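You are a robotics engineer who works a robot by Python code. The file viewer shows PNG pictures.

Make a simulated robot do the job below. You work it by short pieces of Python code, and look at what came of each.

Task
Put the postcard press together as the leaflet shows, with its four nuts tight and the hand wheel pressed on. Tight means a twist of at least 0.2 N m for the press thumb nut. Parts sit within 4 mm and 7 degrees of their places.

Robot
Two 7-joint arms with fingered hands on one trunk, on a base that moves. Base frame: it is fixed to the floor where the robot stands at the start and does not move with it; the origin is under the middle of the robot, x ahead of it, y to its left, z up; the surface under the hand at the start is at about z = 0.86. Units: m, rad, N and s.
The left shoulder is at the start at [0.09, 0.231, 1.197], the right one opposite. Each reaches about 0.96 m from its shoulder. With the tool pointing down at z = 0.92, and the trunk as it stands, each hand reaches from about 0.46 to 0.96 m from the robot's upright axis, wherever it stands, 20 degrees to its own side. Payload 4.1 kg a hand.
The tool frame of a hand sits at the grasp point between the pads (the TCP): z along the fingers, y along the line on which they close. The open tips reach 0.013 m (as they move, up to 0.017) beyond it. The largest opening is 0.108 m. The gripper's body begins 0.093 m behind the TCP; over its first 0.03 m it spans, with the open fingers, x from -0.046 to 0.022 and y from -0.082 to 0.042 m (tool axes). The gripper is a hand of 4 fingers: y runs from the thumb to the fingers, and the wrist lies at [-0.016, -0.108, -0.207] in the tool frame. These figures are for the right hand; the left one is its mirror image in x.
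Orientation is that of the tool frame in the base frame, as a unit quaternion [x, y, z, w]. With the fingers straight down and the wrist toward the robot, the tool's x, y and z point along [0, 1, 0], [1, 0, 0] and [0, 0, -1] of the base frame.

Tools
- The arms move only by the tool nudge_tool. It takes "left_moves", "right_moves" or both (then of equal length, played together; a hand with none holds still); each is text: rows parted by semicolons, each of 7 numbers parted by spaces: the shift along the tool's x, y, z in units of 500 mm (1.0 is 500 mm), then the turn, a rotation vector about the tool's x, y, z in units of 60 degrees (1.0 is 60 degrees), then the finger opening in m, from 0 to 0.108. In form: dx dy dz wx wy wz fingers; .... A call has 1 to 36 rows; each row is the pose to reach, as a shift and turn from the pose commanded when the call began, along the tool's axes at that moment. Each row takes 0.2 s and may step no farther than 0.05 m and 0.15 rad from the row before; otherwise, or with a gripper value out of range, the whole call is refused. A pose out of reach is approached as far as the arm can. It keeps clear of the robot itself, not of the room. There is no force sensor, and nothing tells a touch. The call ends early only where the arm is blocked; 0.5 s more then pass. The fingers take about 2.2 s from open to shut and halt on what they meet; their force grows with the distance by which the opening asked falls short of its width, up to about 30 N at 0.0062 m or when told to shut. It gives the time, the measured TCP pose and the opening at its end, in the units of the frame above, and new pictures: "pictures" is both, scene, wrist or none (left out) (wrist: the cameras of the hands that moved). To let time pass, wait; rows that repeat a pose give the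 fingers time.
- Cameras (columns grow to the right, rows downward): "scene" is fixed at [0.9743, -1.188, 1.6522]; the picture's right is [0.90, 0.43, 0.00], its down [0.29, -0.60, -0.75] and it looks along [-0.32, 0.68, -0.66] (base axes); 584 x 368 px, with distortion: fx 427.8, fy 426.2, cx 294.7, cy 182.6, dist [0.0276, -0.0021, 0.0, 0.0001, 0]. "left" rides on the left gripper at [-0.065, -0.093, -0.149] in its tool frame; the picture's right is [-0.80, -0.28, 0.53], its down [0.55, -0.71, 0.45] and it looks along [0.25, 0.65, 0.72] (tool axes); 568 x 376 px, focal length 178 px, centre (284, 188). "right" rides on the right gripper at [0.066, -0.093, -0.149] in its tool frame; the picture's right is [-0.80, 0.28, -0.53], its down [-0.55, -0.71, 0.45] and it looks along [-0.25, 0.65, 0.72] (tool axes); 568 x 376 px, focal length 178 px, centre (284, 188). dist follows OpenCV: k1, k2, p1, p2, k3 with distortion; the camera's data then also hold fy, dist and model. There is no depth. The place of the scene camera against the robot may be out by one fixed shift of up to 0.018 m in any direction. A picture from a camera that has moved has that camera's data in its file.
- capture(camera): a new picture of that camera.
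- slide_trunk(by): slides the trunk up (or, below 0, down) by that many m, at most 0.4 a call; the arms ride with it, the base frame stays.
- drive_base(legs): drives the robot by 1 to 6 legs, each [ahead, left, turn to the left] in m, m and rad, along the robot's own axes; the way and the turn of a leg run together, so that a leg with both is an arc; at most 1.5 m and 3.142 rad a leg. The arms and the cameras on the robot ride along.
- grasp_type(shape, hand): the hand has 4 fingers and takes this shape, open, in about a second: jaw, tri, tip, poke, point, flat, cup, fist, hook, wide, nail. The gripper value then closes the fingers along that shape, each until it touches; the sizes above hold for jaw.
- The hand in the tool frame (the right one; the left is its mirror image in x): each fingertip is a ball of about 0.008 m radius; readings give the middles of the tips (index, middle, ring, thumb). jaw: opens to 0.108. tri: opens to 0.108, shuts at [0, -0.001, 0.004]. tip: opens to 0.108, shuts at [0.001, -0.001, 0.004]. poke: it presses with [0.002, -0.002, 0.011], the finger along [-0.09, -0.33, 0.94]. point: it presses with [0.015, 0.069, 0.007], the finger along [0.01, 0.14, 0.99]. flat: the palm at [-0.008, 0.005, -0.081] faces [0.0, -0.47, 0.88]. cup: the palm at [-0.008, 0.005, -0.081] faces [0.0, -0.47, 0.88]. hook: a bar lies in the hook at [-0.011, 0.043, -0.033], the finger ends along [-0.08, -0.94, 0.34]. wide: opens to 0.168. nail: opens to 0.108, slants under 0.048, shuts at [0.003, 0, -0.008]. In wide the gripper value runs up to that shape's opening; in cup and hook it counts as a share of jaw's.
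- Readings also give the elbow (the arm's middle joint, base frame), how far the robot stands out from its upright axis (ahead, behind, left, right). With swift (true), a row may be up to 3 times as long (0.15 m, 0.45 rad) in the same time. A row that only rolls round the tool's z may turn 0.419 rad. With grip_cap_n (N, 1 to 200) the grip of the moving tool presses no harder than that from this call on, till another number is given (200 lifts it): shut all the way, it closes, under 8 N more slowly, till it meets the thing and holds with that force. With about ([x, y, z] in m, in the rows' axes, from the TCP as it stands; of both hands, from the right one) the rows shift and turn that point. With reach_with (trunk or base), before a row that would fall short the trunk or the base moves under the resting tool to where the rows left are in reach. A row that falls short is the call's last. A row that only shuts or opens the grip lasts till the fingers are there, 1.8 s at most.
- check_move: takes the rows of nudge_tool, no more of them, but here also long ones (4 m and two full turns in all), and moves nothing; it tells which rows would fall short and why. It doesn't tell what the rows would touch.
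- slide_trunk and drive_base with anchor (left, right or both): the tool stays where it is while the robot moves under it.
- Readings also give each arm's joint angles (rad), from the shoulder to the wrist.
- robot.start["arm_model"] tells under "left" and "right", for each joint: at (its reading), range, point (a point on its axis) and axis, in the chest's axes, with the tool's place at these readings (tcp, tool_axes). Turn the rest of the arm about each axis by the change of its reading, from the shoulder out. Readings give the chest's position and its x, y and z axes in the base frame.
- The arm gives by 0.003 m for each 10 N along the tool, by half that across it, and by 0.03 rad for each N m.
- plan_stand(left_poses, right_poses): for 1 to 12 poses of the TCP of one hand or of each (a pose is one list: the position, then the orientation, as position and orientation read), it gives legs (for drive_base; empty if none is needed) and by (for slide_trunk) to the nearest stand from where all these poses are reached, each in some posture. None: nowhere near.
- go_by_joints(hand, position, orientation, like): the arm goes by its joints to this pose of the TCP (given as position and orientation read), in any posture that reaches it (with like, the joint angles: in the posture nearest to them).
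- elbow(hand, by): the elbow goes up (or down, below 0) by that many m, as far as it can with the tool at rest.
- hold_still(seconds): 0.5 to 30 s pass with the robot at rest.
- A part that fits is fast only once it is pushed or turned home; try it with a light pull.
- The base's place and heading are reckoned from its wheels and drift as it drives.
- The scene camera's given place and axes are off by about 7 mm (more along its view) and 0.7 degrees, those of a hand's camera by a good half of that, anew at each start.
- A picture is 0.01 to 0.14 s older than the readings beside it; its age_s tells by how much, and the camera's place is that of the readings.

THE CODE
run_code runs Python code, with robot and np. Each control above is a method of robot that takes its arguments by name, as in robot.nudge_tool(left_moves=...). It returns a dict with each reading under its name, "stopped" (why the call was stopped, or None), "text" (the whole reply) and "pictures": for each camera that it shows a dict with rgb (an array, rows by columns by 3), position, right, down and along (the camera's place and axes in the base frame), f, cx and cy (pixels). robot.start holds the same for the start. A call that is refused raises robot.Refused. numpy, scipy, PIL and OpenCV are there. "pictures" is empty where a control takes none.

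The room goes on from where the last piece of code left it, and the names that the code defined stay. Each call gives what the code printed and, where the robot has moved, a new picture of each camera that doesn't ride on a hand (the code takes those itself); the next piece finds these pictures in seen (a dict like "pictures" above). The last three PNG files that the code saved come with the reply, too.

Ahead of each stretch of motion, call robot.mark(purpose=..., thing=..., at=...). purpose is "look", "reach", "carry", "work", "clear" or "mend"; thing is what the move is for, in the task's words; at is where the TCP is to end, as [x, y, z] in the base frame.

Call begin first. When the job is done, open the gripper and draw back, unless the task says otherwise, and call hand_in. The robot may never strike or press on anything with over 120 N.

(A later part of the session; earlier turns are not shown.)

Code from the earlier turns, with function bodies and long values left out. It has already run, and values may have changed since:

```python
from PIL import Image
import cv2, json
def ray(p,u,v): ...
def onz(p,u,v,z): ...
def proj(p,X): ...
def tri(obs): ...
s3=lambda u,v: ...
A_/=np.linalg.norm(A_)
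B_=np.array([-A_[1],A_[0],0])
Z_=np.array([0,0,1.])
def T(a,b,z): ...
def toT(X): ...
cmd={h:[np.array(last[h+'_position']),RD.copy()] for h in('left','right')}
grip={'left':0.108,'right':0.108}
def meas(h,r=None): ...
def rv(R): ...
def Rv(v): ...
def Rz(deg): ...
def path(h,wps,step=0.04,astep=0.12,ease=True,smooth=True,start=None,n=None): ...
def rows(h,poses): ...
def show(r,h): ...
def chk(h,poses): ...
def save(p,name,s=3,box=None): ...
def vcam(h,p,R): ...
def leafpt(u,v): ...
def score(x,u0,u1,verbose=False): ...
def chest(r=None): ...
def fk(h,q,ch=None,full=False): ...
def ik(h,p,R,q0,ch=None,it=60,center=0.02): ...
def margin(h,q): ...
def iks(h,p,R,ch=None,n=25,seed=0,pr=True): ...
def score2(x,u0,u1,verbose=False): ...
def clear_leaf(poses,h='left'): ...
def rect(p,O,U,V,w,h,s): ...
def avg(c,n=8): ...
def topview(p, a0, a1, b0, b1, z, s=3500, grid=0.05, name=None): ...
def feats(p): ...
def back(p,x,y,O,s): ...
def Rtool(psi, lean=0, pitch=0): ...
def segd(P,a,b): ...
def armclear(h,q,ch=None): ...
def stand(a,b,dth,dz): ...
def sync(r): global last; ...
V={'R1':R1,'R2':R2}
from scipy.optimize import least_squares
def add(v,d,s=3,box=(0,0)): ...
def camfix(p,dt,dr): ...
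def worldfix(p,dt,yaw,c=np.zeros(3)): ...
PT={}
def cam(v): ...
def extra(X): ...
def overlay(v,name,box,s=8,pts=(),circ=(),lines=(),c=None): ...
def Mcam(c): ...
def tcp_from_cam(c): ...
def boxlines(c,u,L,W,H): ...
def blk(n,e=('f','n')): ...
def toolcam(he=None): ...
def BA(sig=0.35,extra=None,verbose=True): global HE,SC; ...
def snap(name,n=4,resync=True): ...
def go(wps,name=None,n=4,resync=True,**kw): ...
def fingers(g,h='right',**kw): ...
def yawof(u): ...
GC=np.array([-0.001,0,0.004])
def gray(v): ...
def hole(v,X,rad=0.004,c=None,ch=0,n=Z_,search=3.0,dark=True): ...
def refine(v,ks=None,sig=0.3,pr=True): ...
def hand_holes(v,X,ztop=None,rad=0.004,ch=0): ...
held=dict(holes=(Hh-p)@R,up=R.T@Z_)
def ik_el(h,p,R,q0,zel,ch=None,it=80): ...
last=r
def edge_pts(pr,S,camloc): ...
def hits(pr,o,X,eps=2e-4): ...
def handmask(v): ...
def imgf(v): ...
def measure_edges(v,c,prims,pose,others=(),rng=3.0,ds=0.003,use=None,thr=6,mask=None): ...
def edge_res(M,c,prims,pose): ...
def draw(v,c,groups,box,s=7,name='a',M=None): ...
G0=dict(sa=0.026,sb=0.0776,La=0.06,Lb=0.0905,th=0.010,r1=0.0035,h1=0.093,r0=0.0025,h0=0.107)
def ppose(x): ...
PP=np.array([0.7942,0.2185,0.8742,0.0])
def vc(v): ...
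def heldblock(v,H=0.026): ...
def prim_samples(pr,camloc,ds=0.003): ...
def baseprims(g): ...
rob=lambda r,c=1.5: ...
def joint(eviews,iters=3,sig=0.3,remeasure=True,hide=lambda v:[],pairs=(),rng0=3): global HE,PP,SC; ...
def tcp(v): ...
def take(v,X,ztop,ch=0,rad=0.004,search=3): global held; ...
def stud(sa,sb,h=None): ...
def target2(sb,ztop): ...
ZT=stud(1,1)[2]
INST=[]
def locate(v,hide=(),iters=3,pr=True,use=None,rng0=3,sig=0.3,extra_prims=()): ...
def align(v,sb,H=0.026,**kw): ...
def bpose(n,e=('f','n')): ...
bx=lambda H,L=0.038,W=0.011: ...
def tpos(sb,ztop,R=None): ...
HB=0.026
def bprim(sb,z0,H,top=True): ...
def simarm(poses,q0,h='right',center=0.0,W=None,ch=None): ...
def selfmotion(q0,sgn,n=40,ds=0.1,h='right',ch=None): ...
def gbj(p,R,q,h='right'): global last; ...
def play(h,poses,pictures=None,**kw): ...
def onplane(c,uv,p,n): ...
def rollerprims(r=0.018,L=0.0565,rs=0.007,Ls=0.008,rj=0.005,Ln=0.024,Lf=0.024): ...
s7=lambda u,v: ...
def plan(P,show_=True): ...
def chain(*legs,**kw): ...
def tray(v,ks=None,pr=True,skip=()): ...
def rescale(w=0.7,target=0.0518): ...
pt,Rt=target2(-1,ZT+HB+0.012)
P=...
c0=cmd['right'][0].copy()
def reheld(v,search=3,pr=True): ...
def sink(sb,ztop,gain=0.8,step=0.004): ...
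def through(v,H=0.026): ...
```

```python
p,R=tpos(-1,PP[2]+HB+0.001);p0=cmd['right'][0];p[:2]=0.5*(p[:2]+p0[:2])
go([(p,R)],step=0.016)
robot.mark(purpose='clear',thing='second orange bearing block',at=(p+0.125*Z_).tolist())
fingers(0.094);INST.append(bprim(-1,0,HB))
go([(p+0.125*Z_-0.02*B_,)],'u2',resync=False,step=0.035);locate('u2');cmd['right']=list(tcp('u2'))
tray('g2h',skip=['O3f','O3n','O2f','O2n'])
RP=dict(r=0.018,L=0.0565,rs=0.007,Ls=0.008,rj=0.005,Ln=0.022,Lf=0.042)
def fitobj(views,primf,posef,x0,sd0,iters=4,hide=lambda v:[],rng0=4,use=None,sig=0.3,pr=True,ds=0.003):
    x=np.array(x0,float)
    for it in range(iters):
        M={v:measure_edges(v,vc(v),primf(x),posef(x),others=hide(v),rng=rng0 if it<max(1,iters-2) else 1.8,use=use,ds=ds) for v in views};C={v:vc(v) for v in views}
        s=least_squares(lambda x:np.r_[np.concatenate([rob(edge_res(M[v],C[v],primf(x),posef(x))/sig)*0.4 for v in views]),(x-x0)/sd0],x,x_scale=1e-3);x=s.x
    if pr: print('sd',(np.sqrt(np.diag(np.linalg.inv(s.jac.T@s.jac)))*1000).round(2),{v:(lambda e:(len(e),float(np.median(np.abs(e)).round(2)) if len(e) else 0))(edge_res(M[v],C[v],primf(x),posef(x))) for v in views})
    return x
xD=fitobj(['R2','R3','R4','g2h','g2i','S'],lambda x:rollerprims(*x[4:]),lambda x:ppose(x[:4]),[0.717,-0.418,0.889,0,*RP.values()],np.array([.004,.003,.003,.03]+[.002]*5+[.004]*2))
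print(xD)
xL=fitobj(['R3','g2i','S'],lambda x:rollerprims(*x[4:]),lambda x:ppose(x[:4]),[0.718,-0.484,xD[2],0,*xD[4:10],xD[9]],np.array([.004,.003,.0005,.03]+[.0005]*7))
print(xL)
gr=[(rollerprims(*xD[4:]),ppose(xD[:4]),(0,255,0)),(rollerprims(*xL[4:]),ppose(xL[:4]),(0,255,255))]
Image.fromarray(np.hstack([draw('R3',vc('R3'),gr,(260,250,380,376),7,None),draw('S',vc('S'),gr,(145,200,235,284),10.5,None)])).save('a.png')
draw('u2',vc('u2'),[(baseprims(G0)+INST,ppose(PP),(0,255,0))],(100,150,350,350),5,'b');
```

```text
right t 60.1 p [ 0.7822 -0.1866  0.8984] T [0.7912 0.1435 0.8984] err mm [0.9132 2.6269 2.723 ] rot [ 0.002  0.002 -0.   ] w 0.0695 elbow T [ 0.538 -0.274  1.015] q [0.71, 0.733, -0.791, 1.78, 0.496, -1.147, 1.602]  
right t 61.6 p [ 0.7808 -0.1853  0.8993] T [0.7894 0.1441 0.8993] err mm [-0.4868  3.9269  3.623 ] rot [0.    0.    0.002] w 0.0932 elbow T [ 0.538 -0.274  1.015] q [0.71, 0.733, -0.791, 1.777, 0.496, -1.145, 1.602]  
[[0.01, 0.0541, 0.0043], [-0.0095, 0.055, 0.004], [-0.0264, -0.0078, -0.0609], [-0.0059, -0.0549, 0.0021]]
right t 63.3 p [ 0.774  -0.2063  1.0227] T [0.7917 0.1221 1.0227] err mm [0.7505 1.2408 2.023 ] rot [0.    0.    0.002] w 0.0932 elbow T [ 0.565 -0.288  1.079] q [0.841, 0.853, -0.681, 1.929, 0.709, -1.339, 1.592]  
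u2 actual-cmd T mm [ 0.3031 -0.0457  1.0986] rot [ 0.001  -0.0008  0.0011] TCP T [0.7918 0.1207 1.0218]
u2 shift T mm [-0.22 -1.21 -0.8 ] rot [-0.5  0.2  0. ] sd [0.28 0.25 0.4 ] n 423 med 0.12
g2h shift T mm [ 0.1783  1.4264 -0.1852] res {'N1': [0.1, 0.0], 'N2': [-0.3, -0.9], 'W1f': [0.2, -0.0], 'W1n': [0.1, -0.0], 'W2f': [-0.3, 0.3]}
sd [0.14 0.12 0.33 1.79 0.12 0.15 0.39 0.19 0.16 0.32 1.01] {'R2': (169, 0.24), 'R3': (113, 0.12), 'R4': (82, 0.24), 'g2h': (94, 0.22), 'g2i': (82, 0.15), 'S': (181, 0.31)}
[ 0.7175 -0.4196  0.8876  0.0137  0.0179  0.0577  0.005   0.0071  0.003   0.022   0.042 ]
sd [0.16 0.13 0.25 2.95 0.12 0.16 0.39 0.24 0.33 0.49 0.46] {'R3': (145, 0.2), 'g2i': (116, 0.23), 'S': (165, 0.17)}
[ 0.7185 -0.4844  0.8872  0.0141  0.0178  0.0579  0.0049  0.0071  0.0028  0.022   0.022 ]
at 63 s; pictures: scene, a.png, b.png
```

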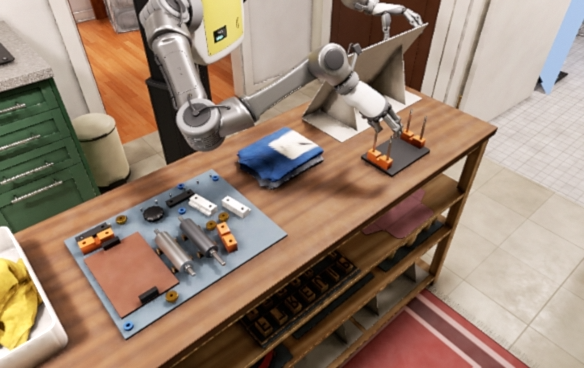

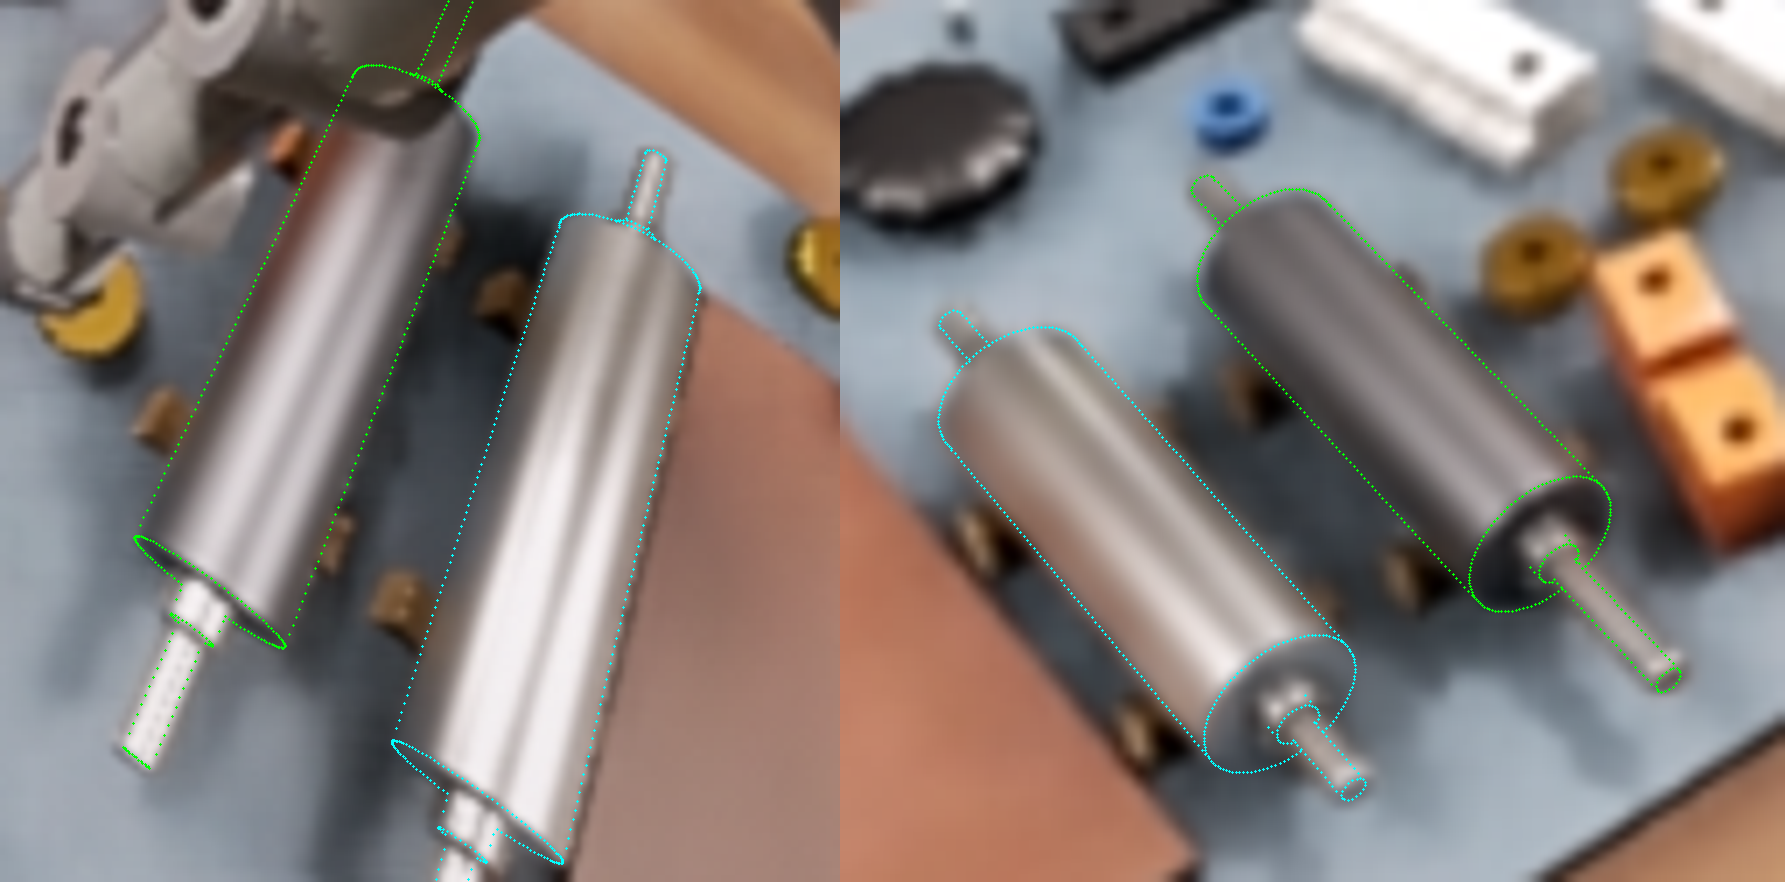

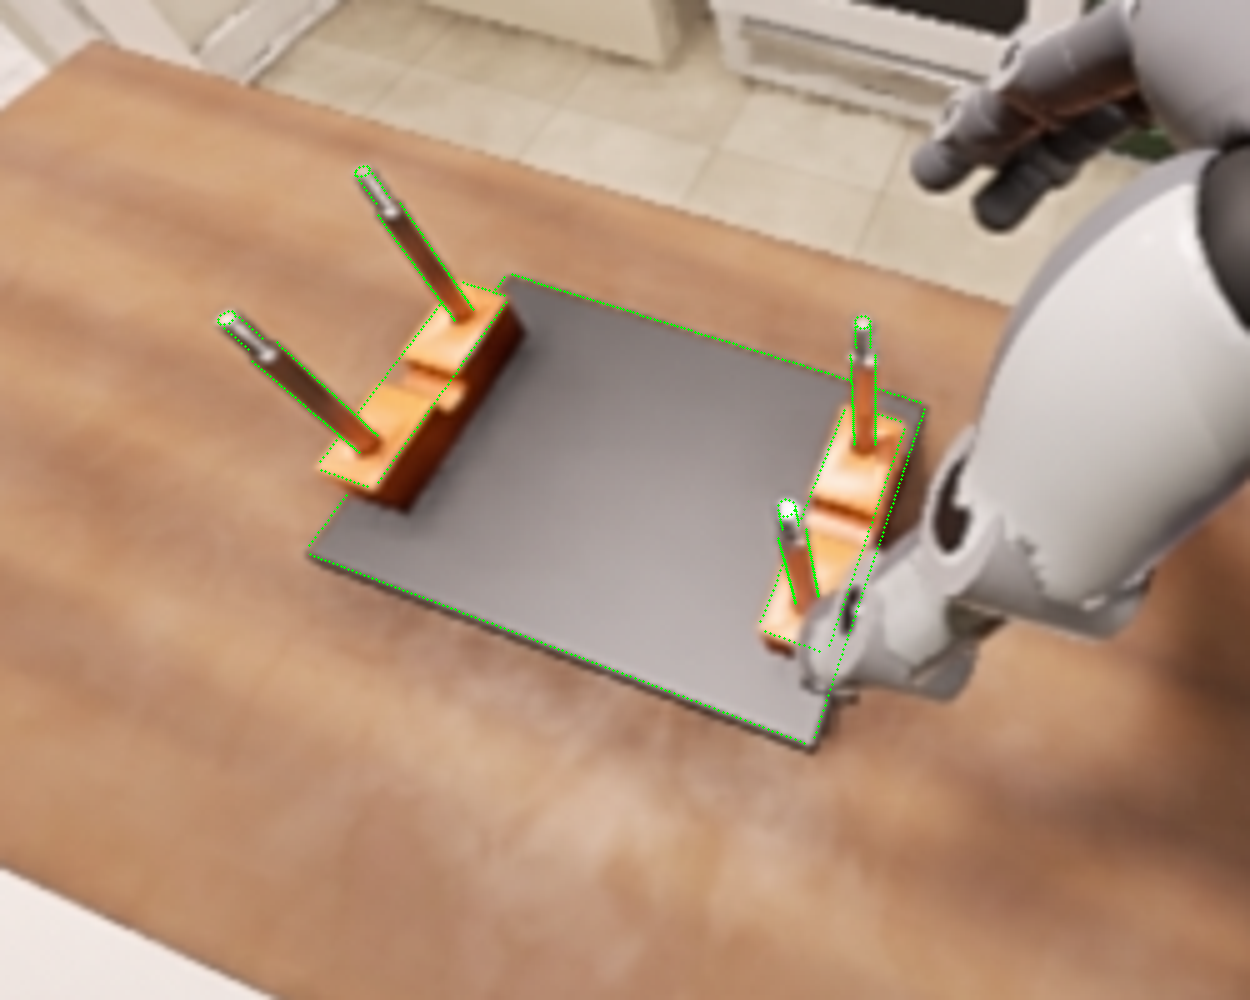

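```python
xD[6:9]=[0.006,0.0075,0.004];xL[6:9]=[0.006,0.0075,0.004];xD[5]=xL[5]=0.058
cD,RDk=ppose(xD[:4]);Rg=Rtool(90+np.degrees(xD[3]),0);pg=cD+0.001*A_-0.001*Z_-Rg@GC
Pa=path('right',[(T(0.77,-0.05,1.04),Rtool(25,22),0.08),(pg+0.12*Z_+0.08*B_,Rtool(80,4),0.055),(pg+0.05*Z_,Rg,0.048)])
Pb=path('right',[(pg,Rg)],start=Pa[-1][:2])
Pc=path('right',[(pg+0.08*Z_,),(T(0.76,-0.2,1.03),Rtool(55,0)),(T(0.792,0.0,1.04),Rtool(10,0)),(T(0.792,0.19,1.04),Rtool(0,0)),(T(0.792,0.22,1.0),),(T(0.792,0.22,0.895),)],start=(pg,Rg))
plan(Pa+Pb);plan(Pa+Pb+Pc);print(chk('right',Pa+Pb)['stopped'])
```

```text
rows 19 err 0.0 end q [ 0.04  1.41 -0.04  1.35  2.06 -1.42 -1.43] min margin [1.15 0.96 1.91 0.49 0.69 0.55 1.49] j6 -1.46 -0.94 j2max 1.61 elbow end [ 0.4  -0.52  1.15] min elbow z 1.084 leaf 0.109
rows 44 err 0.0 end q [ 1.07  0.47 -1.07  1.42  0.5  -1.53  1.49] min margin [1.14 0.87 1.5  0.44 0.69 0.25 1.49] j6 -1.75 -0.94 j2max 1.62 elbow end [ 0.57 -0.12  1.07] min elbow z 1.071 leaf 0.019
every row is in reach
right fingertips at the last pose, as now bent (base frame): [[0.5, -0.616, 0.889], [0.517, -0.622, 0.889], [0.51, -0.686, 0.953], [0.472, -0.722, 0.891]]
None
at 63 s; pictures: scene
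```

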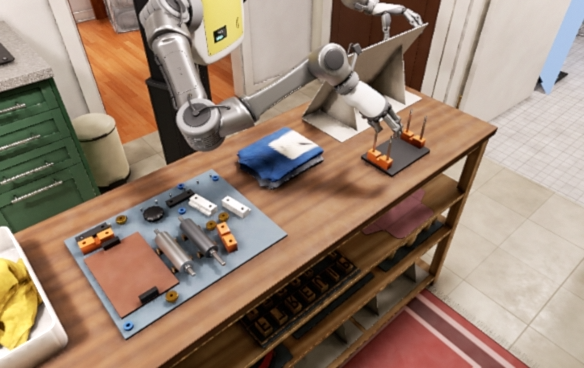

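```python
Pc=path('right',[(pg+0.08*Z_,),(T(0.76,-0.2,1.03),Rtool(55,0,5)),(T(0.792,0.0,1.04),Rtool(10,0,14)),(T(0.792,0.19,1.04),Rtool(0,0,14)),(T(0.792,0.22,1.0),),(T(0.792,0.22,0.895),)],start=(pg,Rg))
plan(Pa+Pb+Pc)
robot.mark(purpose='reach',thing='dark roller',at=pg.tolist())
play('right',Pa);snap('g3h',resync=False);tray('g3h');p,R=tcp('g3h');print(toT(p-cmd['right'][0])*1000)
gr=[(rollerprims(*xD[4:]),ppose(xD[:4]),(0,255,0)),(rollerprims(*xL[4:]),ppose(xL[:4]),(0,255,255))]
draw('g3h',vc('g3h'),gr,(120,130,420,376),5,'a');
```

```text
rows 44 err 0.0 end q [ 1.15  0.46 -1.04  1.27  0.81 -1.51  1.37] min margin [1.15 0.86 1.53 0.49 0.69 0.26 1.49] j6 -1.74 -0.94 j2max 1.61 elbow end [ 0.58 -0.1   1.1 ] min elbow z 1.084 leaf 0.049
right t 67.1 p [ 0.4888 -0.6725  0.9416] T [ 0.7178 -0.4194  0.9416] err mm [0.4109 0.0831 0.9962] rot [ 0.009  0.006 -0.003] w 0.0466 elbow T [ 0.392 -0.527  1.185] q [-0.007, 1.496, 0.035, 1.407, 2.131, -1.447, -1.37]  
g3h actual-cmd T mm [ 1.4042 -0.8867 -0.1743] rot [ 0.0084  0.0073 -0.0002] TCP T [ 0.7189 -0.4205  0.9404]
g3h shift T mm [ 0.7898 -0.1034 -0.1702] res {'N1': [-0.1, -0.0], 'N2': [0.1, 0.1], 'P1': [-0.8, 0.4], 'P2': [-0.1, 0.9], 'P3': [0.1, 0.2], 'T1l': [-0.2, -0.1], 'T1r': [0.1, 0.1], 'W1f': [0.2, -0.2], 'W1n': [0.1, -0.1], 'W2f': [0.0, -0.4], 'W2n': [0.1, -0.3]}
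[ 2.194  -0.99   -0.3445]
at 67 s; pictures: scene, a.png
```

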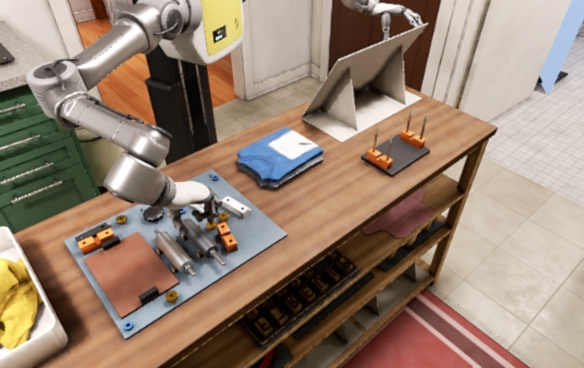

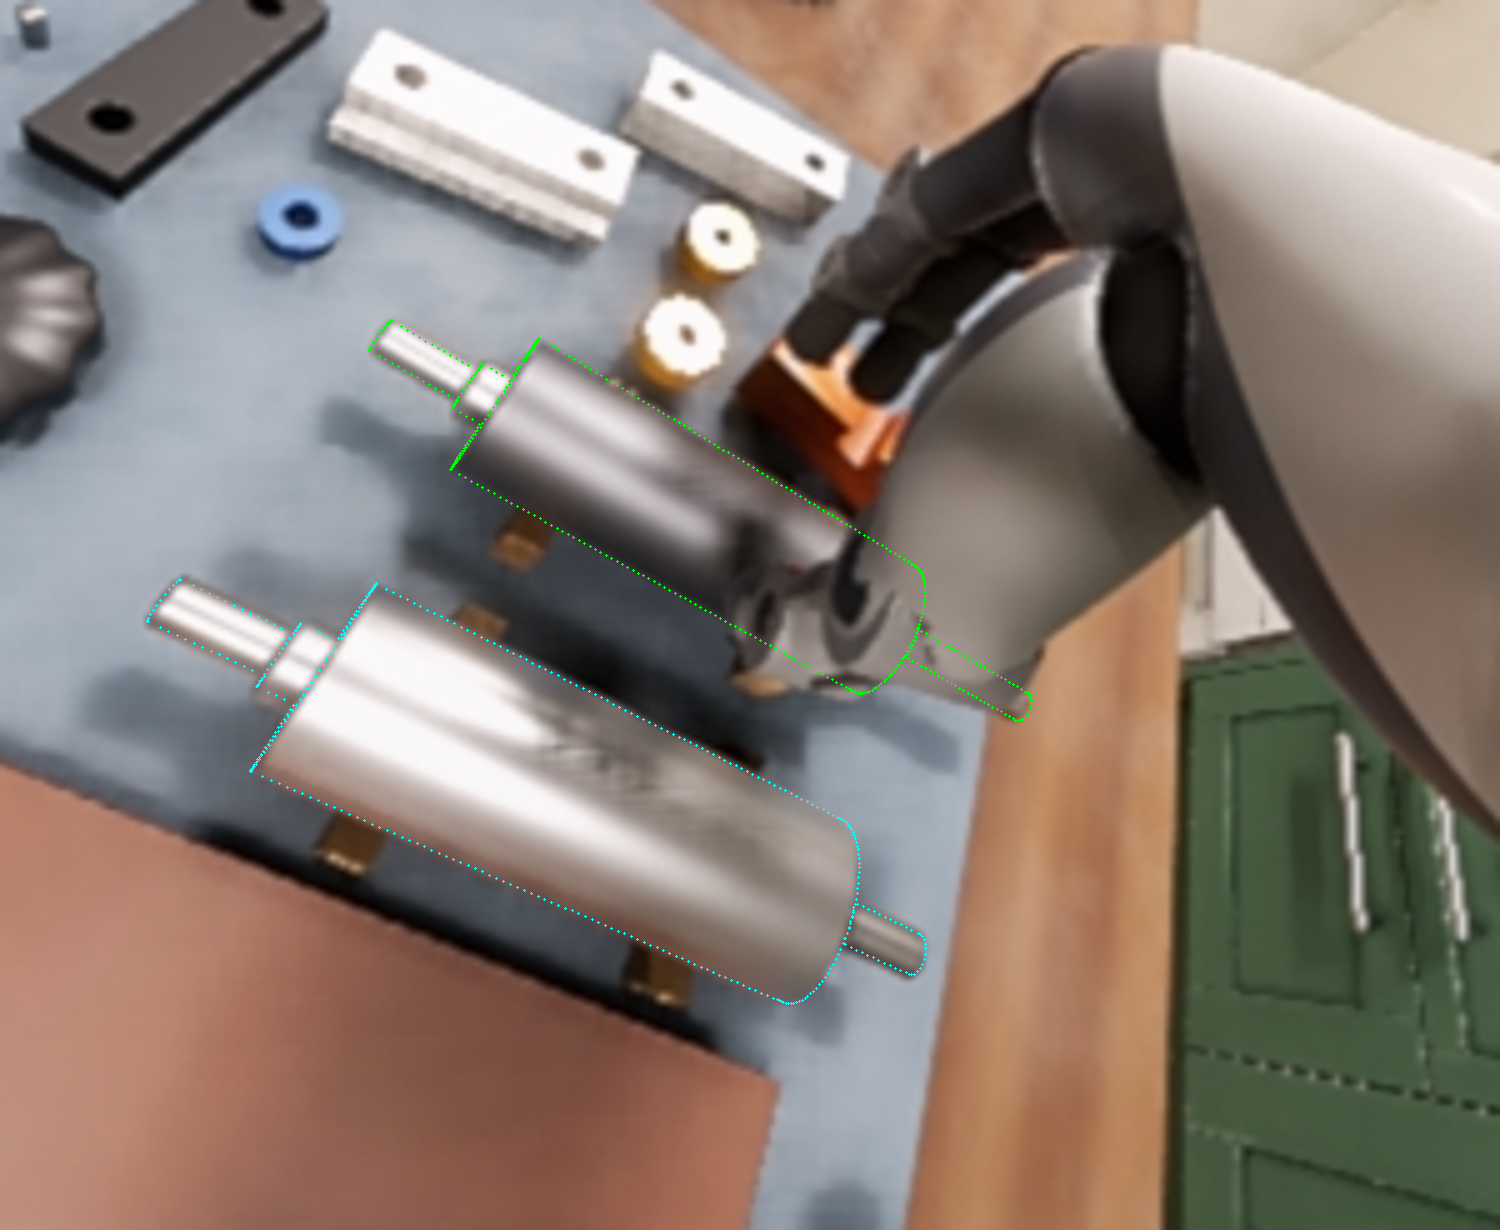

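```python
xD[6:8]=xL[6:8]=[0.0065,0.008];xD[9]=xL[9]=xL[10]=0.0215;xD[10]=0.0415
cmd['right'][0]=0.3*cmd['right'][0]+0.7*p;cmd['right'][1]=R
go([(pg,Rg)],step=0.018)
fingers(0.0,grip_cap_n=30);snap('g3b',resync=False);tray('g3b',pr=False)
def fitheld(v,prims,pose0,sdt=0.0015,sdr=0.02,use=None,rng0=4,pr=True):
    """pose0: (p,R) of the part in the tool frame; returns the refitted one"""
    p,R=tcp(v);pf=lambda x:(p+R@(pose0[0]+x[:3]),R@Rv(x[3:])@pose0[1])
    x=fitobj([v],lambda x:prims,pf,np.zeros(6),np.r_[np.ones(3)*sdt,np.ones(3)*sdr],use=use,rng0=rng0,pr=pr,ds=0.002)
    if pr: print(' in-hand change mm',(x[:3]*1000).round(2),'rad',x[3:].round(3))
    return pose0[0]+x[:3],Rv(x[3:])@pose0[1]
def inhand(v,pose): p,R=tcp(v);return R.T@(pose[0]-p),R.T@pose[1]
def inworld(v,pose): p,R=tcp(v);return p+R@pose[0],R@pose[1]
prD=rollerprims(*xD[4:])
hp=fitheld('g3b',prD,inhand('g3b',ppose(xD[:4])));print(hp)
robot.mark(purpose='carry',thing='dark roller',at=T(0.792,0.219,0.895).tolist())
go([(cmd['right'][0]+0.05*Z_,)],'g3c',resync=False,step=0.02);tray('g3c',pr=False);print(last['right_fingertips'])
hp2=fitheld('g3c',prD,hp);print(hp2)
Image.fromarray(np.hstack([draw('g3b',vc('g3b'),[(prD,inworld('g3b',hp),(0,255,0))],(170,150,350,290),5,None),draw('g3c',vc('g3c'),[(prD,inworld('g3c',hp2),(0,255,0))],(170,150,350,290),5,None)])).save('a.png')
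```

```text
right t 68.6 p [ 0.4873 -0.669   0.8961] T [ 0.7151 -0.4168  0.8961] err mm [-1.0891  3.5831  5.4962] rot [ 0.002 -0.002 -0.003] w 0.0469 elbow T [ 0.394 -0.524  1.158] q [0.0, 1.422, -0.005, 1.401, 2.061, -1.403, -1.4]  
right t 69.9 p [ 0.4864 -0.6676  0.8954] T [ 0.7137 -0.4159  0.8954] err mm [-1.9891  4.9831  4.7962] rot [-0.005 -0.003 -0.001] w 0.0307 elbow T [ 0.388 -0.523  1.16 ] q [-0.005, 1.422, -0.002, 1.407, 2.059, -1.398, -1.403]  
[[0.0087, 0.0192, 0.0051], [-0.009, 0.0202, 0.0038], [-0.0271, -0.0069, -0.0608], [-0.0019, -0.027, 0.0035]]
g3b actual-cmd T mm [-0.8467  4.2446  3.3642] rot [ 0.0021 -0.0057  0.0013] TCP T [ 0.7167 -0.4154  0.894 ]
sd [ 0.12  0.41  0.65 20.    5.83  3.82] {'g3b': (202, 0.3)}
 in-hand change mm [-0.54 -0.07  0.87] rad [-0.     0.011 -0.004]
(array([-0.0001, -0.0016,  0.0069]), array([[-0.9999,  0.0023, -0.0164],
       [ 0.0022,  1.    ,  0.002 ],
       [ 0.0164,  0.002 , -0.9999]]))
right t 72.3 p [ 0.4867 -0.6685  0.9439] T [ 0.7143 -0.4166  0.9439] err mm [-1.6891  4.0831  3.2962] rot [-0.007  0.004 -0.003] w 0.0233 elbow T [ 0.387 -0.529  1.191] q [-0.042, 1.497, 0.07, 1.447, 2.114, -1.431, -1.349]  
g3c actual-cmd T mm [-2.2424  2.3805  2.0281] rot [-0.0084 -0.0002 -0.0012] TCP T [ 0.7153 -0.4172  0.9426]
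[[0.0097, 0.0193, 0.0043], [-0.008, 0.0182, 0.0033], [-0.0276, -0.0044, -0.0711], [-0.0023, -0.0262, 0.003]]
sd [ 0.11  0.33  0.59 20.    5.15  3.34] {'g3c': (203, 0.31)}
 in-hand change mm [-0.45  0.71  2.12] rad [-0.    -0.011 -0.004]
(array([-0.0006, -0.0009,  0.009 ]), array([[-1.    ,  0.0065, -0.0054],
       [ 0.0065,  1.    ,  0.0019],
       [ 0.0055,  0.0019, -1.    ]]))
at 72 s; pictures: scene, a.png
```

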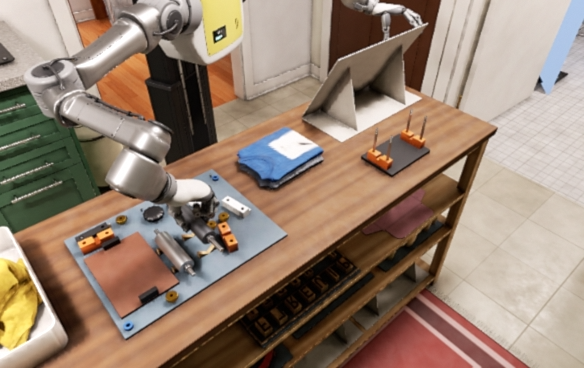

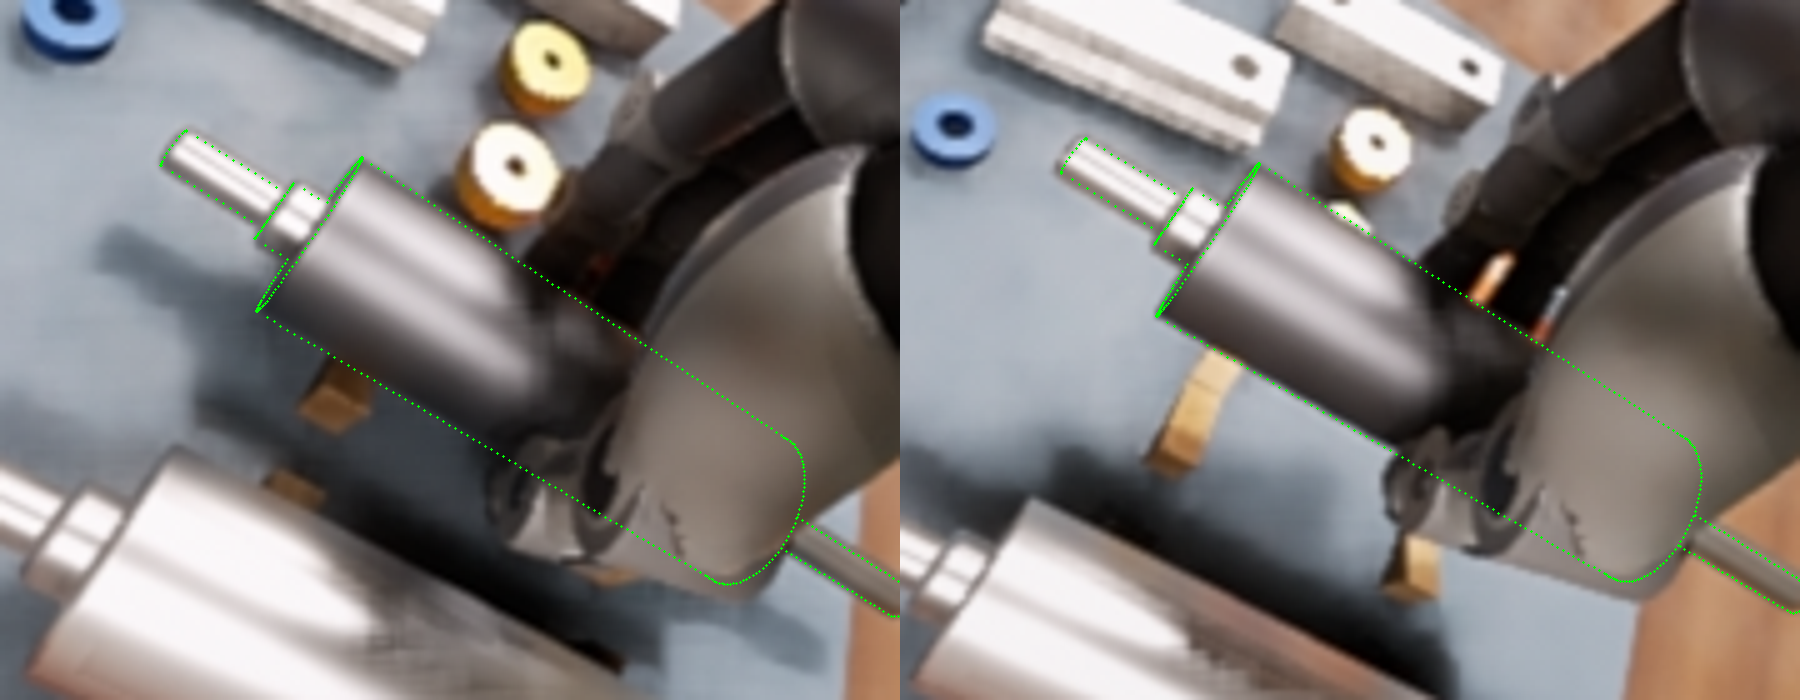

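```python
r=robot.hold_still(seconds=1.0);last=r;print(r['right_width'],r['right_fingertips'])
snap('g3d',resync=False);tray('g3d',pr=False)
hp3=fitheld('g3d',prD,hp2);print(hp3[0])
a=gray('g3c').astype(np.float32);b=gray('g3d').astype(np.float32)
def shift(a,b,box):
    x0,y0,x1,y1=box;W=np.eye(2,3,dtype=np.float32)
    cc,W=cv2.findTransformECC(a[y0:y1,x0:x1],b[y0:y1,x0:x1],W,cv2.MOTION_TRANSLATION);return W[:,2],cc
print(shift(a,b,(200,174,245,205)))
xL2=fitobj(['g3d'],lambda x:rollerprims(*xL[4:]),lambda x:ppose(x[:4]),xL[:4],np.array([.003,.003,.001,.03]),hide=lambda v:[(prD,inworld(v,hp3))]);print(xL2,xL[:4])
```

```text
0.0223 [[0.0101, 0.0195, 0.0043], [-0.008, 0.0182, 0.0033], [-0.0276, -0.0044, -0.0711], [-0.0023, -0.0262, 0.003]]
g3d actual-cmd T mm [-2.5712  2.1944  2.2678] rot [-0.008  -0.0003 -0.001 ] TCP T [ 0.7149 -0.4174  0.9429]
sd [ 0.11  0.32  0.6  20.    5.39  3.32] {'g3d': (203, 0.32)}
 in-hand change mm [0.08 0.43 0.87] rad [-0.    -0.013 -0.003]
[-0.0005 -0.0005  0.0099]
(array([-0.396 ,  0.3475], dtype=float32), 0.9183597215642266)
sd [0.14 0.13 0.45 2.19] {'g3d': (203, 0.4)}
[ 0.7192 -0.4839  0.8858 -0.003 ] [ 0.7185 -0.4844  0.8872  0.0141]
at 73 s; pictures: scene
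```

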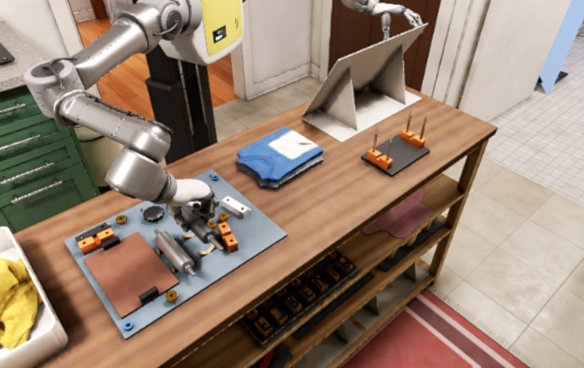

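```python
robot.mark(purpose='mend',thing='dark roller',at=pg.tolist())
cmd['right']=list(tcp('g3d'));R=cmd['right'][1]
pd=cD-R@(hp3[0]+[0,0,0.001])
go([(pd+0.008*Z_,R),(pd-0.0005*Z_,R)],step=0.02)
fingers(0.044);snap('g3e',resync=False);tray('g3e',pr=False);p,R=tcp('g3e')
xD2=fitobj(['g3e'],lambda x:prD,lambda x:ppose(x[:4]),xD[:4],np.array([.003,.002,.0005,.02]));print(xD2,xD[:4],'true-cmd',toT(p-cmd['right'][0])*1000,'roller in hand',R.T@(T(*xD2[:3])-p))
V['S4']=avg('scene',4);save(V['S4'],'a',12,(140,185,250,285))
```

```text
right t 74.6 p [ 0.4871 -0.6687  0.8993] T [ 0.7148 -0.4166  0.8993] err mm [-1.0395  3.1285  1.3112] rot [ 0.     0.001 -0.002] w 0.0223 elbow T [ 0.39  -0.523  1.161] q [-0.012, 1.428, 0.005, 1.415, 2.056, -1.401, -1.393]  
right t 76.0 p [ 0.4869 -0.6692  0.8991] T [ 0.7148 -0.4171  0.8991] err mm [-1.2395  2.6285  1.1112] rot [-0.    -0.001 -0.002] w 0.0443 elbow T [ 0.389 -0.526  1.161] q [-0.012, 1.428, 0.005, 1.414, 2.054, -1.401, -1.395]  
[[0.0088, 0.0298, 0.0053], [-0.0085, 0.0293, 0.0038], [-0.027, -0.0069, -0.0614], [-0.0023, -0.0308, 0.0028]]
g3e actual-cmd T mm [-0.7416  0.5556 -0.6115] rot [ 0.0008 -0.002  -0.0007] TCP T [ 0.7162 -0.4185  0.8974]
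sd [0.17 0.35 0.47 3.26] {'g3e': (135, 0.44)}
[ 0.7174 -0.4201  0.8874  0.0116] [ 0.7175 -0.4196  0.8876  0.0137] true-cmd [ 0.209  -0.7062 -1.1979] roller in hand [-0.0001 -0.0003  0.0094]
at 76 s; pictures: scene, a.png
```

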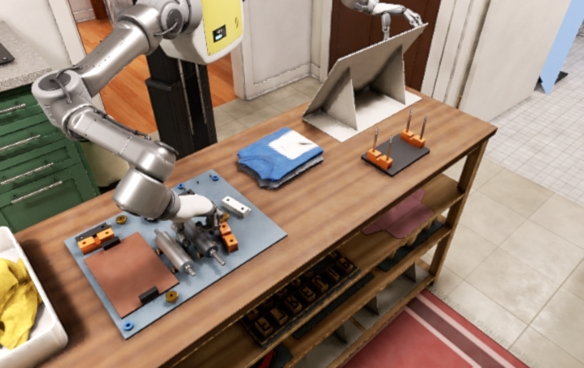

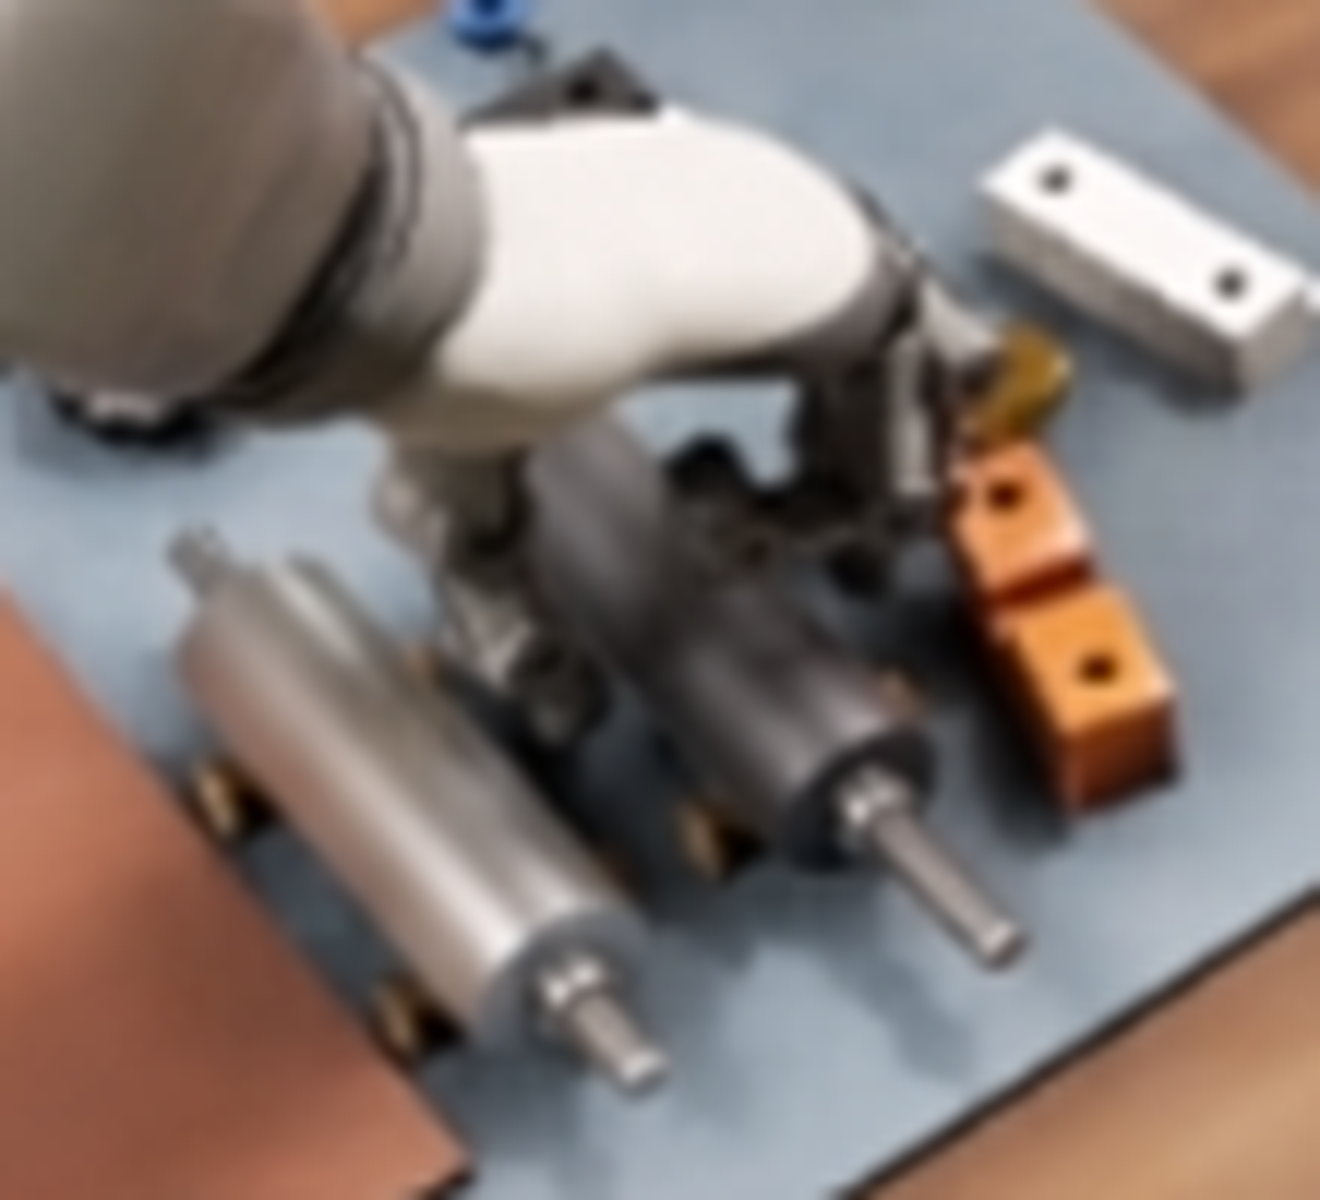

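```python
cD=T(*xD2[:3]);Rg=Rtool(90+np.degrees(xD2[3]),0,6);pg=cD-Rg@np.array([-0.001,-0.001,-0.0005])
cmd['right'][0]=p
go([(pg,Rg)],'g3f',resync=False,step=0.005);tray('g3f',pr=False);p,R=tcp('g3f')
hp=fitheld('g3f',prD,inhand('g3f',ppose(xD2[:4])));print('true-cmd',toT(p-cmd['right'][0])*1000,'roller in hand',hp[0],last['right_fingertips'])
```

```text
right t 77.2 p [ 0.487  -0.6667  0.891 ] T [ 0.7139 -0.4148  0.891 ] err mm [-0.5188  4.9767  4.2513] rot [-0.003  0.002  0.003] w 0.0435 elbow T [ 0.39  -0.526  1.169] q [-0.01, 1.445, -0.042, 1.489, 1.97, -1.351, -1.326]  
g3f actual-cmd T mm [-2.0287  1.7304  2.4057] rot [-0.0018 -0.      0.0036] TCP T [ 0.7143 -0.4174  0.8892]
sd [ 0.13  0.4   0.63 20.    5.37  3.76] {'g3f': (202, 0.33)}
 in-hand change mm [-0.58  1.1   1.34] rad [-0.     0.005 -0.001]
true-cmd [-0.2769  1.4001  1.5587] roller in hand [-0.0018 -0.0011  0.0025] [[0.0088, 0.0298, 0.0053], [-0.01, 0.0295, 0.0039], [-0.0271, -0.0075, -0.0601], [-0.0024, -0.0309, 0.0026]]
at 77 s; pictures: scene
```

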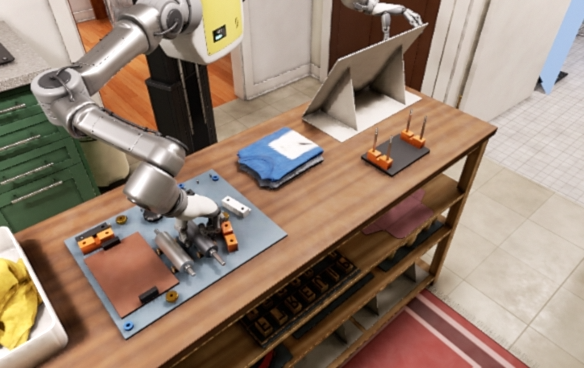

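```python
p0=cmd['right'][0]-0.0015*Z_-0.0005*B_
play('right',[(p0,Rg,0.044),(p0,Rg,0.0)],grip_cap_n=30)
robot.mark(purpose='carry',thing='dark roller',at=T(0.792,0.219,0.895).tolist())
go([(p0+0.055*Z_,)],'g3g',resync=False,step=0.02);tray('g3g',pr=False);print(last['right_fingertips'])
hp=fitheld('g3g',prD,hp);print(hp)
draw('g3g',vc('g3g'),[(prD,inworld('g3g',hp),(0,255,0))],(170,150,370,300),6,'a');
```

```text
right t 78.9 p [ 0.4854 -0.6677  0.888 ] T [ 0.7128 -0.4163  0.888 ] err mm [-1.9179  4.4345  2.7513] rot [-0.001  0.001  0.001] w 0.0252 elbow T [ 0.389 -0.524  1.166] q [-0.009, 1.442, -0.045, 1.485, 1.969, -1.351, -1.328]  
right t 80.4 p [ 0.4857 -0.6692  0.9419] T [ 0.7137 -0.4176  0.9419] err mm [-1.6179  2.9345  1.6513] rot [-0.001  0.001  0.   ] w 0.0242 elbow T [ 0.388 -0.531  1.198] q [-0.044, 1.522, 0.04, 1.518, 2.037, -1.396, -1.286]  
g3g actual-cmd T mm [-1.387   3.0359  1.7495] rot [0.0009 0.001  0.0017] TCP T [ 0.715  -0.4166  0.942 ]
[[0.008, 0.0192, 0.004], [-0.0105, 0.0191, 0.0037], [-0.0276, -0.0043, -0.0713], [-0.0019, -0.0246, 0.0033]]
sd [ 0.12  0.4   0.69 20.    6.52  3.98] {'g3g': (193, 0.32)}
 in-hand change mm [ 0.68  1.8  -0.52] rad [-0.    -0.014  0.015]
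(array([-0.0011,  0.0007,  0.002 ]), array([[-0.9998, -0.0164,  0.0103],
       [-0.0174,  0.9942, -0.1064],
       [-0.0085, -0.1065, -0.9943]]))
at 80 s; pictures: scene, a.png
```

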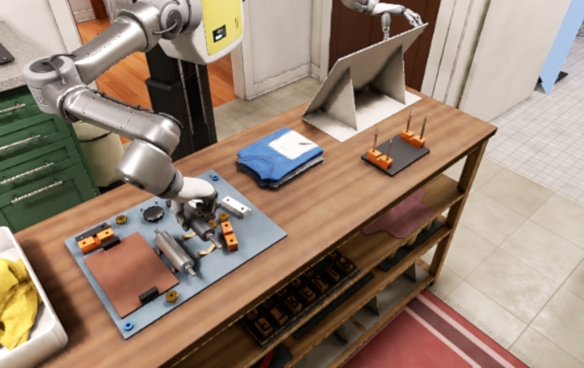

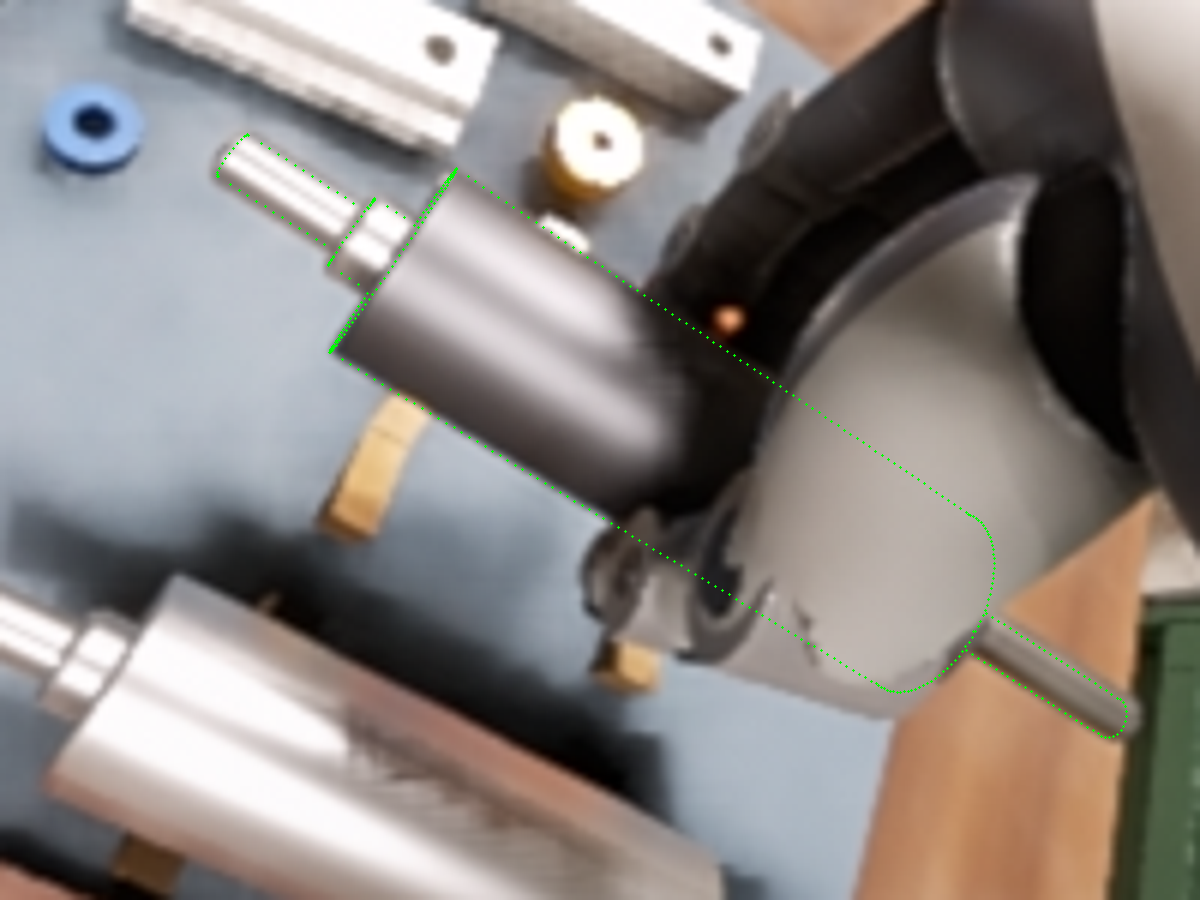

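```python
def rtarget(hp,zc,pitch,flip=1):
    """tool pose with the roller's axis along the press's b at height zc over the plate"""
    pp,Rp=ppose(PP);R=Rtool(np.degrees(PP[3]),0,pitch);ax=R@hp[1][:,0];want=-flip*Rp[:,1]
    R=Rv(np.cross(ax,want))@R;return pp+zc*Z_-R@hp[0],R
cmd['right'][0]=0.5*(cmd['right'][0]+tcp('g3g')[0])
hq=(hp[0]+[0.0005,-0.0008,-0.0012],hp[1])
pt,Rt=rtarget(hq,0.065,14)
P=path('right',[(T(0.73,-0.38,0.99),Rtool(85,0,6)),(T(0.765,-0.2,1.035),Rtool(52,0,9)),(T(0.792,0.0,1.04),Rtool(12,0,14)),(np.r_[pt[:2],1.04]-0.03*B_,Rt),(np.r_[pt[:2],1.02],Rt)],step=0.04,astep=0.11);
P2=path('right',[(pt,Rt)],start=P[-1][:2],step=0.025);plan(P+P2)
play('right',P);snap('h3a',resync=False,n=2)
hp=fitheld('h3a',prD,hp);print(hp[0],last['right_fingertips']);locate('h3a',hide=[(prD,inworld('h3a',hp))])
def rerr(v,hp,Ls=(0.078,-0.078)):
    c,Rr=inworld(v,hp);pp,Rp=ppose(PP)
    print(' centre',(Rp.T@(c-pp)*1000).round(1),'ends',[(Rp.T@(c+s*Rr[:,0]-pp)*1000).round(1) for s in Ls])
rerr('h3a',hp);print('clear',armclear('right',last['right_joint angles']))
draw('h3a',vc('h3a'),[(prD,inworld('h3a',hp),(0,255,255)),(baseprims(G0)+INST,ppose(PP),(0,255,0))],(170,150,400,376),5,'a');
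```

```text
rows 26 err 0.0 end q [ 1.17  0.47 -0.98  1.31  0.82 -1.57  1.33] min margin [1.16 0.88 1.58 0.57 0.83 0.27 1.67] j6 -1.74 -1.19 j2max 1.57 elbow end [ 0.59 -0.1   1.12] min elbow z 1.116 leaf 0.052
right t 85.8 p [ 0.8122 -0.1129  1.0217] T [0.7891 0.223  1.0217] err mm [-2.0688  4.3855  1.7   ] rot [-0.003  0.002  0.001] w 0.0229 elbow T [ 0.594 -0.101  1.157] q [1.276, 0.506, -0.915, 1.375, 0.897, -1.716, 1.335]  
h3a actual-cmd T mm [-2.7479  2.3466  1.5737] rot [-0.002  -0.0022  0.0032] TCP T [0.79   0.2222 1.0216]
sd [ 0.13  0.44  0.75 20.    6.49  3.96] {'h3a': (202, 0.38)}
 in-hand change mm [ 0.35 -0.65 -0.94] rad [ 0.    -0.01  -0.026]
[-0.0008  0.      0.0011] [[0.0104, 0.0189, 0.0038], [-0.0105, 0.0191, 0.0037], [-0.0276, -0.0043, -0.0713], [-0.0019, -0.0246, 0.0033]]
h3a shift T mm [-0.17  0.75  0.39] rot [-0.1 -0.5  0. ] sd [0.28 0.23 0.74] n 230 med 0.24
 centre [ -2.9   3.  149.8] ends [array([ -0.4, -74.9, 150.2]), array([ -5.3,  81. , 149.4])]
clear 0.0731248879606713
at 86 s; pictures: scene, a.png
```

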